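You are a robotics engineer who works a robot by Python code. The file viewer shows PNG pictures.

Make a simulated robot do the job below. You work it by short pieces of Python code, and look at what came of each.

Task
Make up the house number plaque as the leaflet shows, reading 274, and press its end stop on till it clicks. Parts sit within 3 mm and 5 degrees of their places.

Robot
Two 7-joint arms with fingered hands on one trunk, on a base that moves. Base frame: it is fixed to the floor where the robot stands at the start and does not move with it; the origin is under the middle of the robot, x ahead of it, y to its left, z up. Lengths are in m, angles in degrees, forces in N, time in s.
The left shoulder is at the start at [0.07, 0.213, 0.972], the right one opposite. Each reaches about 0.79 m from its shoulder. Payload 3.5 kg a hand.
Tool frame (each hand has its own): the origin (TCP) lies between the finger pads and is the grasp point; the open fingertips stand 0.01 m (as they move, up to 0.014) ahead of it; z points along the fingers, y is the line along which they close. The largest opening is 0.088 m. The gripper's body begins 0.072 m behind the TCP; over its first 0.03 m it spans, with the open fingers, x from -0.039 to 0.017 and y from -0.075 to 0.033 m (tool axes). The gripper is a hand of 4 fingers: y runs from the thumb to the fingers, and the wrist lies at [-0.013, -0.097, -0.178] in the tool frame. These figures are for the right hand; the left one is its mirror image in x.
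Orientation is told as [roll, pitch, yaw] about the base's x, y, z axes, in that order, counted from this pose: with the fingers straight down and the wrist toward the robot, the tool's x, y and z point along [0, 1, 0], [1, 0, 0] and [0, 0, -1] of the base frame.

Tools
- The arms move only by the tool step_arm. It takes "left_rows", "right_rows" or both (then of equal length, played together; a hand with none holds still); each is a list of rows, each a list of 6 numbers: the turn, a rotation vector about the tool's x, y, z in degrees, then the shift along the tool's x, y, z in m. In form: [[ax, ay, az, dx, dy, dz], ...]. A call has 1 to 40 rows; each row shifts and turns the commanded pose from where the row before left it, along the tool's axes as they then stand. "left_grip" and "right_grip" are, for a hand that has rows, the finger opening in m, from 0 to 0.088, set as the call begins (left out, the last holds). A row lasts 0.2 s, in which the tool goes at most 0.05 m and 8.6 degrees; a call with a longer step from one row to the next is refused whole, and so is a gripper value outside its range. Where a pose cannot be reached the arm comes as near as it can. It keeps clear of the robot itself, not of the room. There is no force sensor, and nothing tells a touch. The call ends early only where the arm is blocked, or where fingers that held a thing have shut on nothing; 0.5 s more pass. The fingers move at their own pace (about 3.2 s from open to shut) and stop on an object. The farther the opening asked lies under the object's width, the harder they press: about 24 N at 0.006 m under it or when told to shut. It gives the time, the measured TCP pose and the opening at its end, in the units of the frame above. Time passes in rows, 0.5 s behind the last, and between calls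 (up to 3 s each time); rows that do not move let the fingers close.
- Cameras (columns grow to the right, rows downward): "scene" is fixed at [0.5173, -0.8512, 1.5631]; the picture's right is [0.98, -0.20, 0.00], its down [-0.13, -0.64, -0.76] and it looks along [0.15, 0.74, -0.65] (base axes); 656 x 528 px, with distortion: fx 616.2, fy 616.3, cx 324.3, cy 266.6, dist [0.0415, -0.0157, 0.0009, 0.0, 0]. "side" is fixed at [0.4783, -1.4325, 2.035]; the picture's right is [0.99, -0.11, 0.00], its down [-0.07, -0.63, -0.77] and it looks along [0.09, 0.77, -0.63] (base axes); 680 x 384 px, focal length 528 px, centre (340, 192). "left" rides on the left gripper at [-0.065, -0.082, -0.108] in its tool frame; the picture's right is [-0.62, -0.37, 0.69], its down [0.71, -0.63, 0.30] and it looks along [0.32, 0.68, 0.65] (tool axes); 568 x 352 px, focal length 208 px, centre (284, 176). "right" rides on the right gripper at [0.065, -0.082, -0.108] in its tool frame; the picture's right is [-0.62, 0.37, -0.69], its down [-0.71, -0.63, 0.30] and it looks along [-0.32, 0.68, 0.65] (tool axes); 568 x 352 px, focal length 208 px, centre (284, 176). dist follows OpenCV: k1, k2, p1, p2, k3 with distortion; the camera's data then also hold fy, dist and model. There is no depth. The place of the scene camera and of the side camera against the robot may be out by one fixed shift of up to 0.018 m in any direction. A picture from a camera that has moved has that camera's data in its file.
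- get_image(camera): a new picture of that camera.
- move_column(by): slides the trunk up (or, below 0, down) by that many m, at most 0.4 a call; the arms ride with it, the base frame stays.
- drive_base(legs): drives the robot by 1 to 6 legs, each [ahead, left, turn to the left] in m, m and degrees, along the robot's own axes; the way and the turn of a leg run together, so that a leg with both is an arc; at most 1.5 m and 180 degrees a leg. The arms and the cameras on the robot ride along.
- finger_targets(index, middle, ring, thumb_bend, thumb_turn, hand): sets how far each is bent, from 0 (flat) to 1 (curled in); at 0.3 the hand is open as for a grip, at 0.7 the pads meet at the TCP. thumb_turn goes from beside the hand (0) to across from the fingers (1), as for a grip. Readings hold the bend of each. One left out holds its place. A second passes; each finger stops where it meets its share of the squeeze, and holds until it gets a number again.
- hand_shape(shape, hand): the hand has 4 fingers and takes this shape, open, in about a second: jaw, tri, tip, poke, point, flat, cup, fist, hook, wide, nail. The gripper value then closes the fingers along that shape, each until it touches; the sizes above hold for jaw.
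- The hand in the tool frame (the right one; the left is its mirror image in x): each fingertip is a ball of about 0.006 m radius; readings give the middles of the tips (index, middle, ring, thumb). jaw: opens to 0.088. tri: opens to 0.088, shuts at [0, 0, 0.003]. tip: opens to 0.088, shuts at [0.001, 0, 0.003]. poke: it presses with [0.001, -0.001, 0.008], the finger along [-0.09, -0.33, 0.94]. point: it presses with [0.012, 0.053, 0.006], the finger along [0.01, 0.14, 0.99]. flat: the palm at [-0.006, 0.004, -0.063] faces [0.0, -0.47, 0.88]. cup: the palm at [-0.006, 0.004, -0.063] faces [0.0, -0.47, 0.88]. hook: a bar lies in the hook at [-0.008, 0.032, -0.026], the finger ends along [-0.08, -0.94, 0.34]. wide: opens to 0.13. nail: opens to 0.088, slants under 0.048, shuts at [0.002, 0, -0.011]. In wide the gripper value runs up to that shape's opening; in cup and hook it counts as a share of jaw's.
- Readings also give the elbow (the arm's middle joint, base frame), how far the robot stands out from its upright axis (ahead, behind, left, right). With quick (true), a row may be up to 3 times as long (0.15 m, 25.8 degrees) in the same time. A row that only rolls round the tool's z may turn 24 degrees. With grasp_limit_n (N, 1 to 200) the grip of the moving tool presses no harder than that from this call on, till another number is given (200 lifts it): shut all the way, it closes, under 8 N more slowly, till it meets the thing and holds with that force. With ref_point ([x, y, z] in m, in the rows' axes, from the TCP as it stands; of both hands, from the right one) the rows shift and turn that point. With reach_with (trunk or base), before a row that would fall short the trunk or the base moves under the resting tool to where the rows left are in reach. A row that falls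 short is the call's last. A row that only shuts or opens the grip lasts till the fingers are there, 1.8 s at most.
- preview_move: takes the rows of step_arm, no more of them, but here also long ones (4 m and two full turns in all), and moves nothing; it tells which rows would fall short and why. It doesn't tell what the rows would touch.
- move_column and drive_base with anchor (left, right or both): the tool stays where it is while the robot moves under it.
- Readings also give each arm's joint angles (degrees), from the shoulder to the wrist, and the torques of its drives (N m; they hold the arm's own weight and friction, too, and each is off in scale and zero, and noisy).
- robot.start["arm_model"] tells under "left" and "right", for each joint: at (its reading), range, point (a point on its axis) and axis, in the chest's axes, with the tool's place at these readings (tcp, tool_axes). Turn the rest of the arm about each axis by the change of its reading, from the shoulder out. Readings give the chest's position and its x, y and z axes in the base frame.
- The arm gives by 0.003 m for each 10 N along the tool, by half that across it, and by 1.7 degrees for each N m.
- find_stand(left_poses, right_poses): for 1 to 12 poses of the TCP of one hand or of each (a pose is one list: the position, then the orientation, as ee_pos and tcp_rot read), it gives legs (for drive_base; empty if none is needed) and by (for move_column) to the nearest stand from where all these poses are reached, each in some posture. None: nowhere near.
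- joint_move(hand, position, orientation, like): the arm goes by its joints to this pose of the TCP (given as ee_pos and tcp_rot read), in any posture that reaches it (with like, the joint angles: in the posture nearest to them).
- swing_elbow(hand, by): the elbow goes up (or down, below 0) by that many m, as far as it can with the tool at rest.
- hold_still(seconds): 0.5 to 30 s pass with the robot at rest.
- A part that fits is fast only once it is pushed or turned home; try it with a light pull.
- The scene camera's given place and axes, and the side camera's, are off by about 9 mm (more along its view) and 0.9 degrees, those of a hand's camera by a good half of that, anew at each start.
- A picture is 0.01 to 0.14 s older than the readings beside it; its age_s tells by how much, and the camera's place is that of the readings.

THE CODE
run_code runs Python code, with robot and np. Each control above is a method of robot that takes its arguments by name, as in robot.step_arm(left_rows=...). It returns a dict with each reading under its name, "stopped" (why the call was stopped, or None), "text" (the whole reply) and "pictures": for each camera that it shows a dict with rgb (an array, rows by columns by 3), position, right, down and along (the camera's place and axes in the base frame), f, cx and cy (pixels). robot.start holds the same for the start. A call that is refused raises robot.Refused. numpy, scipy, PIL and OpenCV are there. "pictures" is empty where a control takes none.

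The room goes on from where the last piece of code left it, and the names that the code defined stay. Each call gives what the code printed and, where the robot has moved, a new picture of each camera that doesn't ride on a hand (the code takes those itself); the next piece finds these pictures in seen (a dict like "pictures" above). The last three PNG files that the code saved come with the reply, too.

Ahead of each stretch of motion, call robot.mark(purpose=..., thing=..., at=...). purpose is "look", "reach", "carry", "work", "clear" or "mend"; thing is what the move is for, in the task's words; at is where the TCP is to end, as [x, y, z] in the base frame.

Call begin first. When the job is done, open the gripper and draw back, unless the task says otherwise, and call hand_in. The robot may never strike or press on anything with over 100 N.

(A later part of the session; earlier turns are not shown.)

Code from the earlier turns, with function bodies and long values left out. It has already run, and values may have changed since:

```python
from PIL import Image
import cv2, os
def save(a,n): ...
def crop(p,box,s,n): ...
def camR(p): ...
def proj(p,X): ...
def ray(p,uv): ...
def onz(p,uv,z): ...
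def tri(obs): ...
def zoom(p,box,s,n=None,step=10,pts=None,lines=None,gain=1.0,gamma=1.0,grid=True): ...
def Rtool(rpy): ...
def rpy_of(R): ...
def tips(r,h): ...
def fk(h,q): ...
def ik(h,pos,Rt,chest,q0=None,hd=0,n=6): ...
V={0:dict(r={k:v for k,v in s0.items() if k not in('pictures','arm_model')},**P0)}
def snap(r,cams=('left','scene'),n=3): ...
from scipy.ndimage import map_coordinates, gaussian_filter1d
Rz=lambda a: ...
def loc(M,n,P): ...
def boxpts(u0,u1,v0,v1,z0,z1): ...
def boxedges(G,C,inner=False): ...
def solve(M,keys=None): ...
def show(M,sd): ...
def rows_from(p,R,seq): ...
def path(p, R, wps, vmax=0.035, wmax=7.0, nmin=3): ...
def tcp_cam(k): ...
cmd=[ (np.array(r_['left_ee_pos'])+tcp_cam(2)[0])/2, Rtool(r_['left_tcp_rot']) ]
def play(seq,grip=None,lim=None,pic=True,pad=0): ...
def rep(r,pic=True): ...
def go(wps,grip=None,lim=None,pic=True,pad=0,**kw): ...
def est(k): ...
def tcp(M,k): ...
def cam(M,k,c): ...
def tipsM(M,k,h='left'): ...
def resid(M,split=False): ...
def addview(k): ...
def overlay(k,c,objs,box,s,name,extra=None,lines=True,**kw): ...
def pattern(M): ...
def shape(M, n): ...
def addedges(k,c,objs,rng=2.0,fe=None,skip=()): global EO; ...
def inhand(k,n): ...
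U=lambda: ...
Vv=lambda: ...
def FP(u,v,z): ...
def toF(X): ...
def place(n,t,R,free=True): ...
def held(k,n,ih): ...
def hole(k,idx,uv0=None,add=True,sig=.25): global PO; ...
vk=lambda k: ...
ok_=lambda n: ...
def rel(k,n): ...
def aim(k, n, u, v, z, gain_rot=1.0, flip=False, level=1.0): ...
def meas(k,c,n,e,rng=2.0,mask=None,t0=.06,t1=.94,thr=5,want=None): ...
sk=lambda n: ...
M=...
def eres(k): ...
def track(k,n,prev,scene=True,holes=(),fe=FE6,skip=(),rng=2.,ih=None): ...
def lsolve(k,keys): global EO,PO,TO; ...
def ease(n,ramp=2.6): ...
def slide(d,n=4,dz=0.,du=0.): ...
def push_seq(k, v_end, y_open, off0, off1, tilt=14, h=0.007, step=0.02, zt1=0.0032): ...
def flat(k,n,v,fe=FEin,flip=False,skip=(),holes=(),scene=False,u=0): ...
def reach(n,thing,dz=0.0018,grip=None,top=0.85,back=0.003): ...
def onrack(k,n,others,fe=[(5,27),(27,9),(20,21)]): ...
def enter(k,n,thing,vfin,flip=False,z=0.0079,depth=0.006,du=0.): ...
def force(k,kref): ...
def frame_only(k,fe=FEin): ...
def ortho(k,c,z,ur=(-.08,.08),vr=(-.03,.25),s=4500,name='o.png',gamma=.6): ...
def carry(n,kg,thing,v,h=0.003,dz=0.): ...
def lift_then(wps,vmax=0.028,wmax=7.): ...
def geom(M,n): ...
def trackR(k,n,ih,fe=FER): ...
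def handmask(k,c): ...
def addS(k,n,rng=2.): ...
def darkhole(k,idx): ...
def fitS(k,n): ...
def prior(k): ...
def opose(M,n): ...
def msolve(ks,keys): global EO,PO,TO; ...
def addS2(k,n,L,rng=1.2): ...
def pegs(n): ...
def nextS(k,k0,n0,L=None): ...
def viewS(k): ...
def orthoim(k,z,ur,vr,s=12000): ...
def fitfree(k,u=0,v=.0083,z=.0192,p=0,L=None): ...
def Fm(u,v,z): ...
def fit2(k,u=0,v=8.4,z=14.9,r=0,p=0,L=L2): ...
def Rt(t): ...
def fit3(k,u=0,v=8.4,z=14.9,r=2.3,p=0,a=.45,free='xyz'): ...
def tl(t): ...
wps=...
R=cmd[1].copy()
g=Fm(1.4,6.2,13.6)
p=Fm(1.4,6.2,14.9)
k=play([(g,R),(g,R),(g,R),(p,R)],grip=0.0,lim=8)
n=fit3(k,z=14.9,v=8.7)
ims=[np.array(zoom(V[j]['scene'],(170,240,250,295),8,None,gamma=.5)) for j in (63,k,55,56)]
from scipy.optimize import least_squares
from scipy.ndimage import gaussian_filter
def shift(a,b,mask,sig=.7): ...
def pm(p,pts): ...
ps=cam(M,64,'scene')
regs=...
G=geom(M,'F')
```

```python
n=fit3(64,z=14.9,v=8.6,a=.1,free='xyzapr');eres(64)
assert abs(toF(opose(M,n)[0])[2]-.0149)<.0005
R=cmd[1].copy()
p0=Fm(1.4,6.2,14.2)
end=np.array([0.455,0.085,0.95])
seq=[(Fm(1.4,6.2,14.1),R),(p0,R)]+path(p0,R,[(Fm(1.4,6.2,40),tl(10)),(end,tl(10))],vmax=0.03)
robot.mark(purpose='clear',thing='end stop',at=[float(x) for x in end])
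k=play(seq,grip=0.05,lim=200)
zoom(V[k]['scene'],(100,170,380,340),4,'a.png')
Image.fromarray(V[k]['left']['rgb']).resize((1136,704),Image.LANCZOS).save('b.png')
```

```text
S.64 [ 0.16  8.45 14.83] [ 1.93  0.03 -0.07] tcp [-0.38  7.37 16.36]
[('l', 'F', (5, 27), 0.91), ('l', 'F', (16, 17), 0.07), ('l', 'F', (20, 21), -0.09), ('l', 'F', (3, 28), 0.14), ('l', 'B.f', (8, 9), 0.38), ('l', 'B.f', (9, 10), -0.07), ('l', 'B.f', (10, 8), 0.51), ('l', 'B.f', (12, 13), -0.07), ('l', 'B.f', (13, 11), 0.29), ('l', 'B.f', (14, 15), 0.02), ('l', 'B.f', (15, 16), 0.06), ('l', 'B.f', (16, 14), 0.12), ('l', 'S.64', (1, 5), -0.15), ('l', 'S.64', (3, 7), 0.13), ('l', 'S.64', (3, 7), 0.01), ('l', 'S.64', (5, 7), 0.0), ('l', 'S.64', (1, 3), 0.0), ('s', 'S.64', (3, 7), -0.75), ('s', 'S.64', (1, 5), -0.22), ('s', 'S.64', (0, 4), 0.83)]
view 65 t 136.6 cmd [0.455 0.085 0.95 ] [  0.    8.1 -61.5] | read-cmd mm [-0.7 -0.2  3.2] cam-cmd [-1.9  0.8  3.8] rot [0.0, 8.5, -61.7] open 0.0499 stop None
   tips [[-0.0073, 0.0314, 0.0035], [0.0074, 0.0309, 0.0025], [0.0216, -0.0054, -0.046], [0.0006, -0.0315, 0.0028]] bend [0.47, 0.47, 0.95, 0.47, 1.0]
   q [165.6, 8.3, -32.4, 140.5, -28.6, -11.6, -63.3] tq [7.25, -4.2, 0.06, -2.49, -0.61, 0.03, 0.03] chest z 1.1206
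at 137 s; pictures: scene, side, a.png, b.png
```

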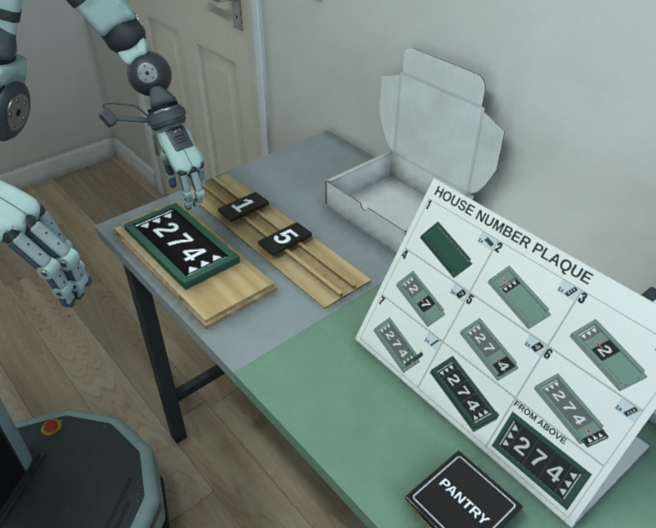

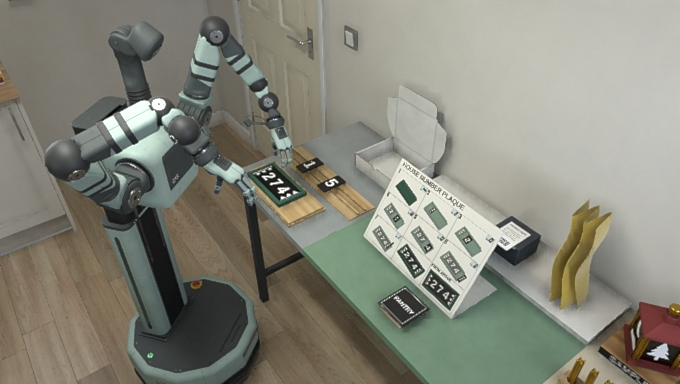

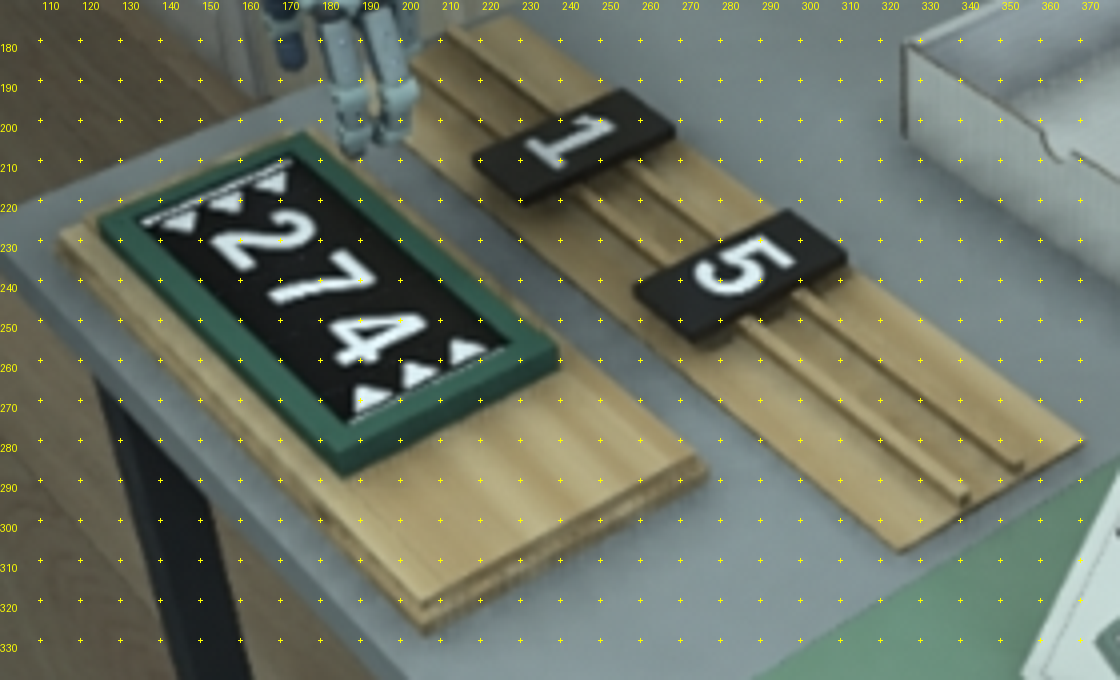

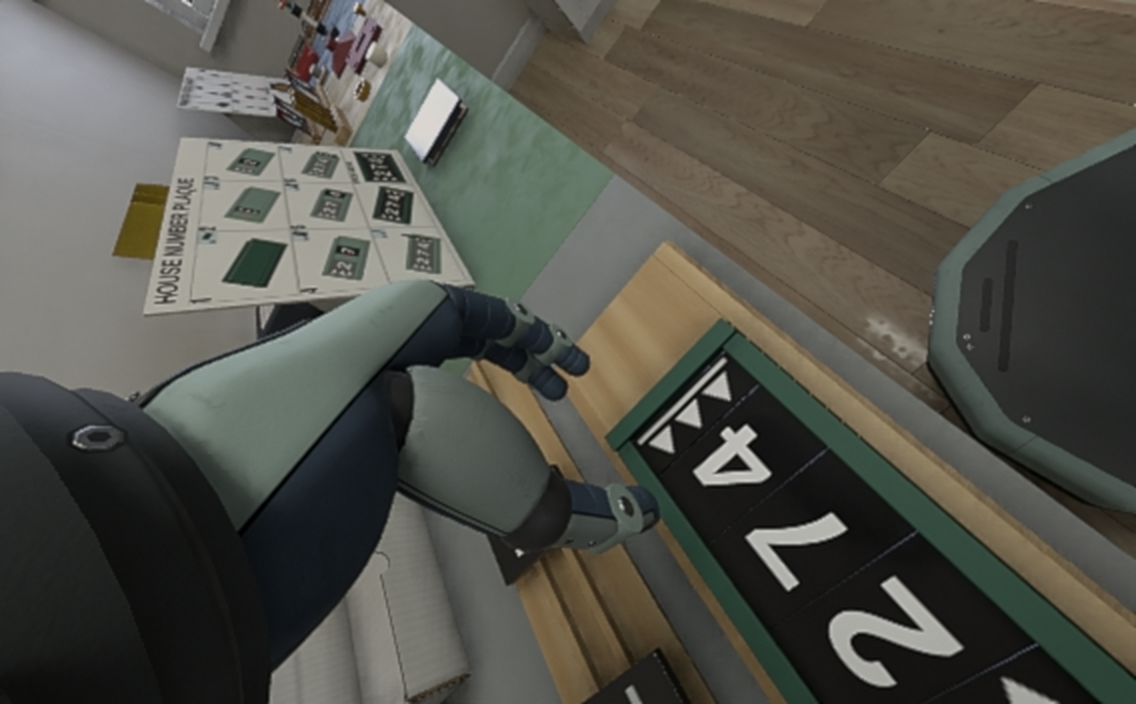

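```python
ims=[np.array(zoom(V[j]['scene'],(170,240,250,295),8,None,gamma=.5)) for j in (60,62,63,65)]
Image.fromarray(np.vstack([np.hstack(ims[:2]),np.hstack(ims[2:4])])).save('c.png')
# how much of the border tile's white line shows behind the stop: a fine gauge of the stop's height
for j in (52,53,54,57,60,61,62,63,64,65):
    g=V[j]['scene']['rgb'].astype(float).mean(2)
    q=proj(ps,np.array([Fm(u,22.5,8) for u in np.linspace(-40,-22,20)]))-.5
    w=proj(ps,np.array([Fm(-30,33,8)]))-.5
    print(j,round(map_coordinates(g,[q[:,1],q[:,0]],order=1).mean()/g[266:272,188:196].max(),3),end=' | ')
zoom(V[65]['scene'],(485,395,605,510),8,'b.png')
s0=robot.start['pictures']['scene']['rgb']
Image.fromarray(np.hstack([s0,V[65]['scene']['rgb']])).save('a.png')
```

```text
52 0.304 | 53 0.577 | 54 0.537 | 57 0.308 | 60 0.317 | 61 0.47 | 62 0.462 | 63 0.448 | 64 0.446 | 65 0.452 |
at 137 s; pictures: c.png, b.png, a.png
```

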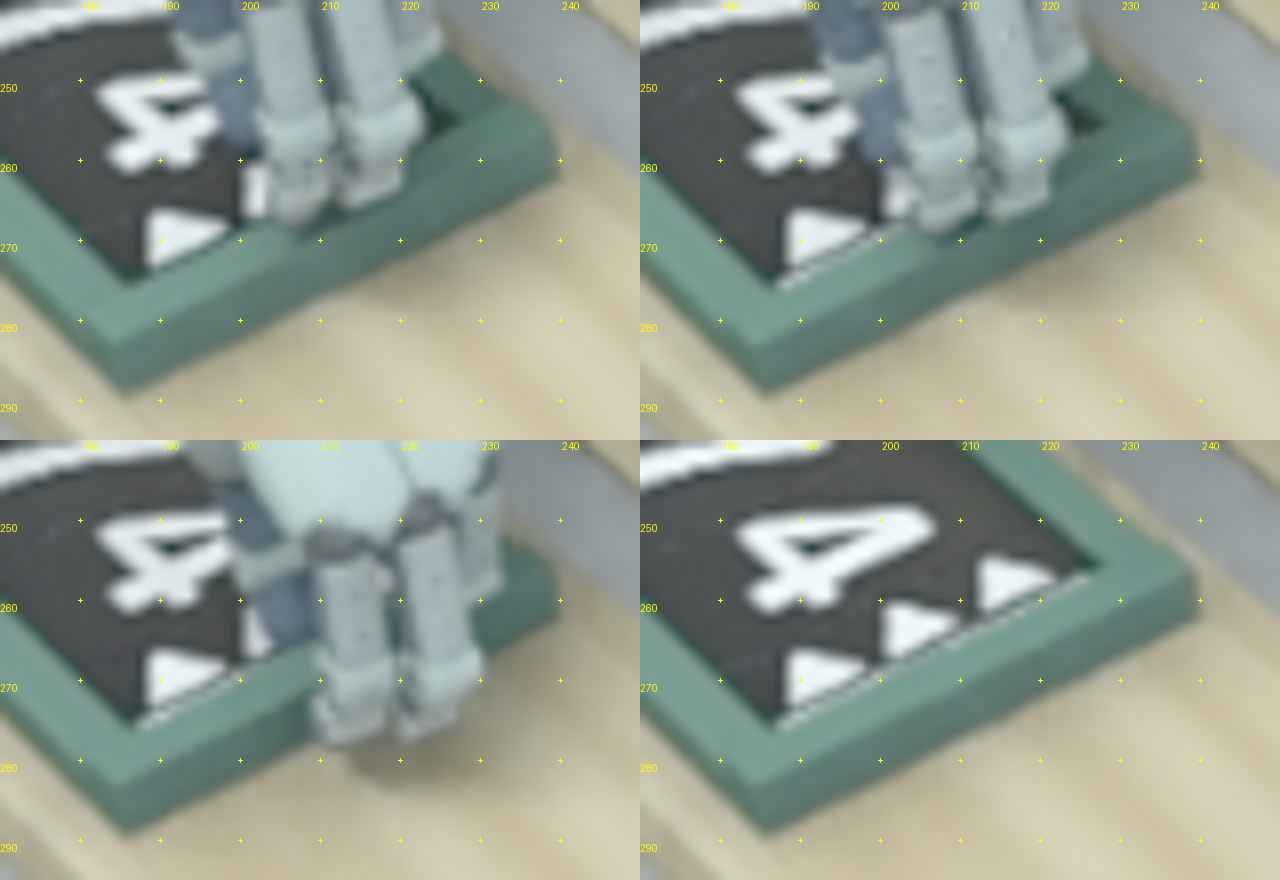

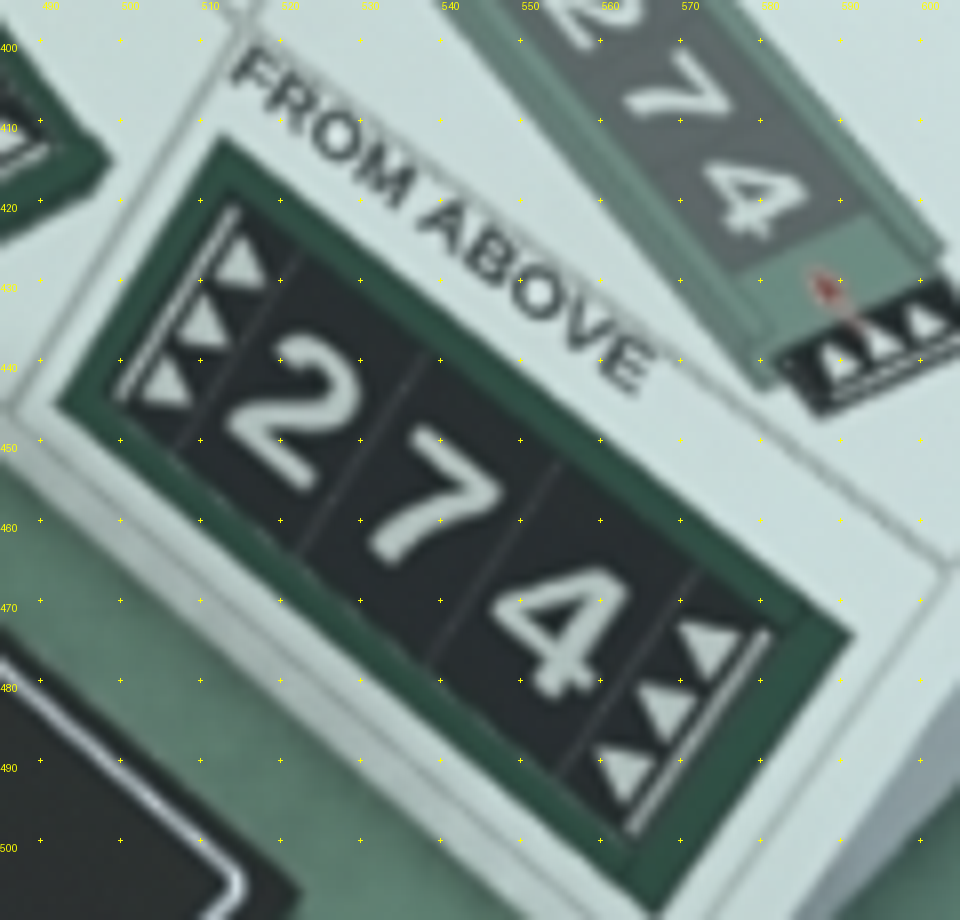

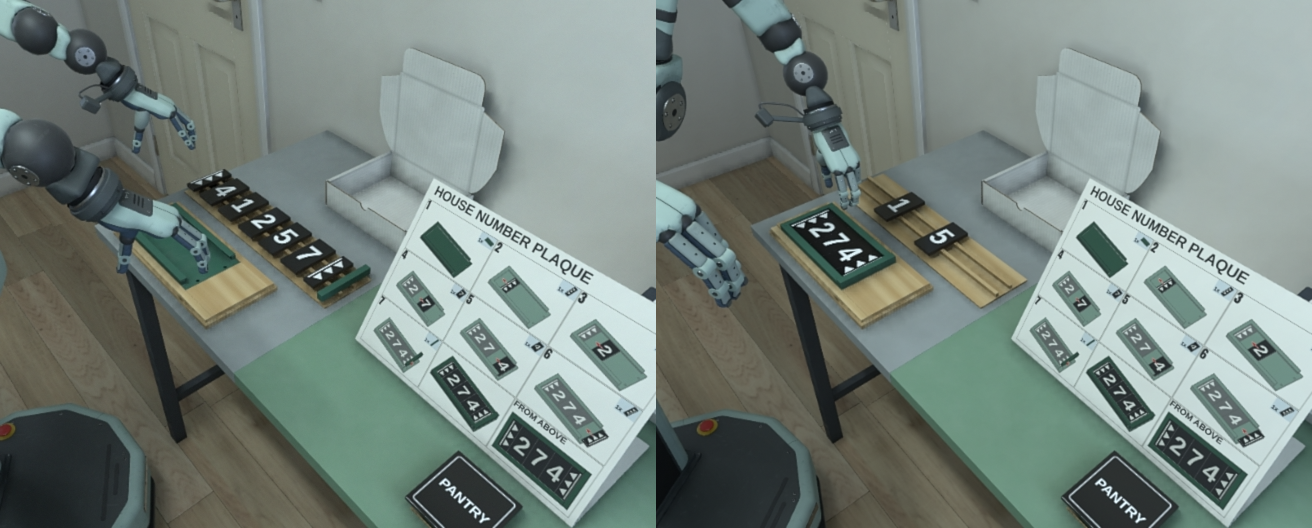

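Request:
hand_in()

```text
Handed in.
```

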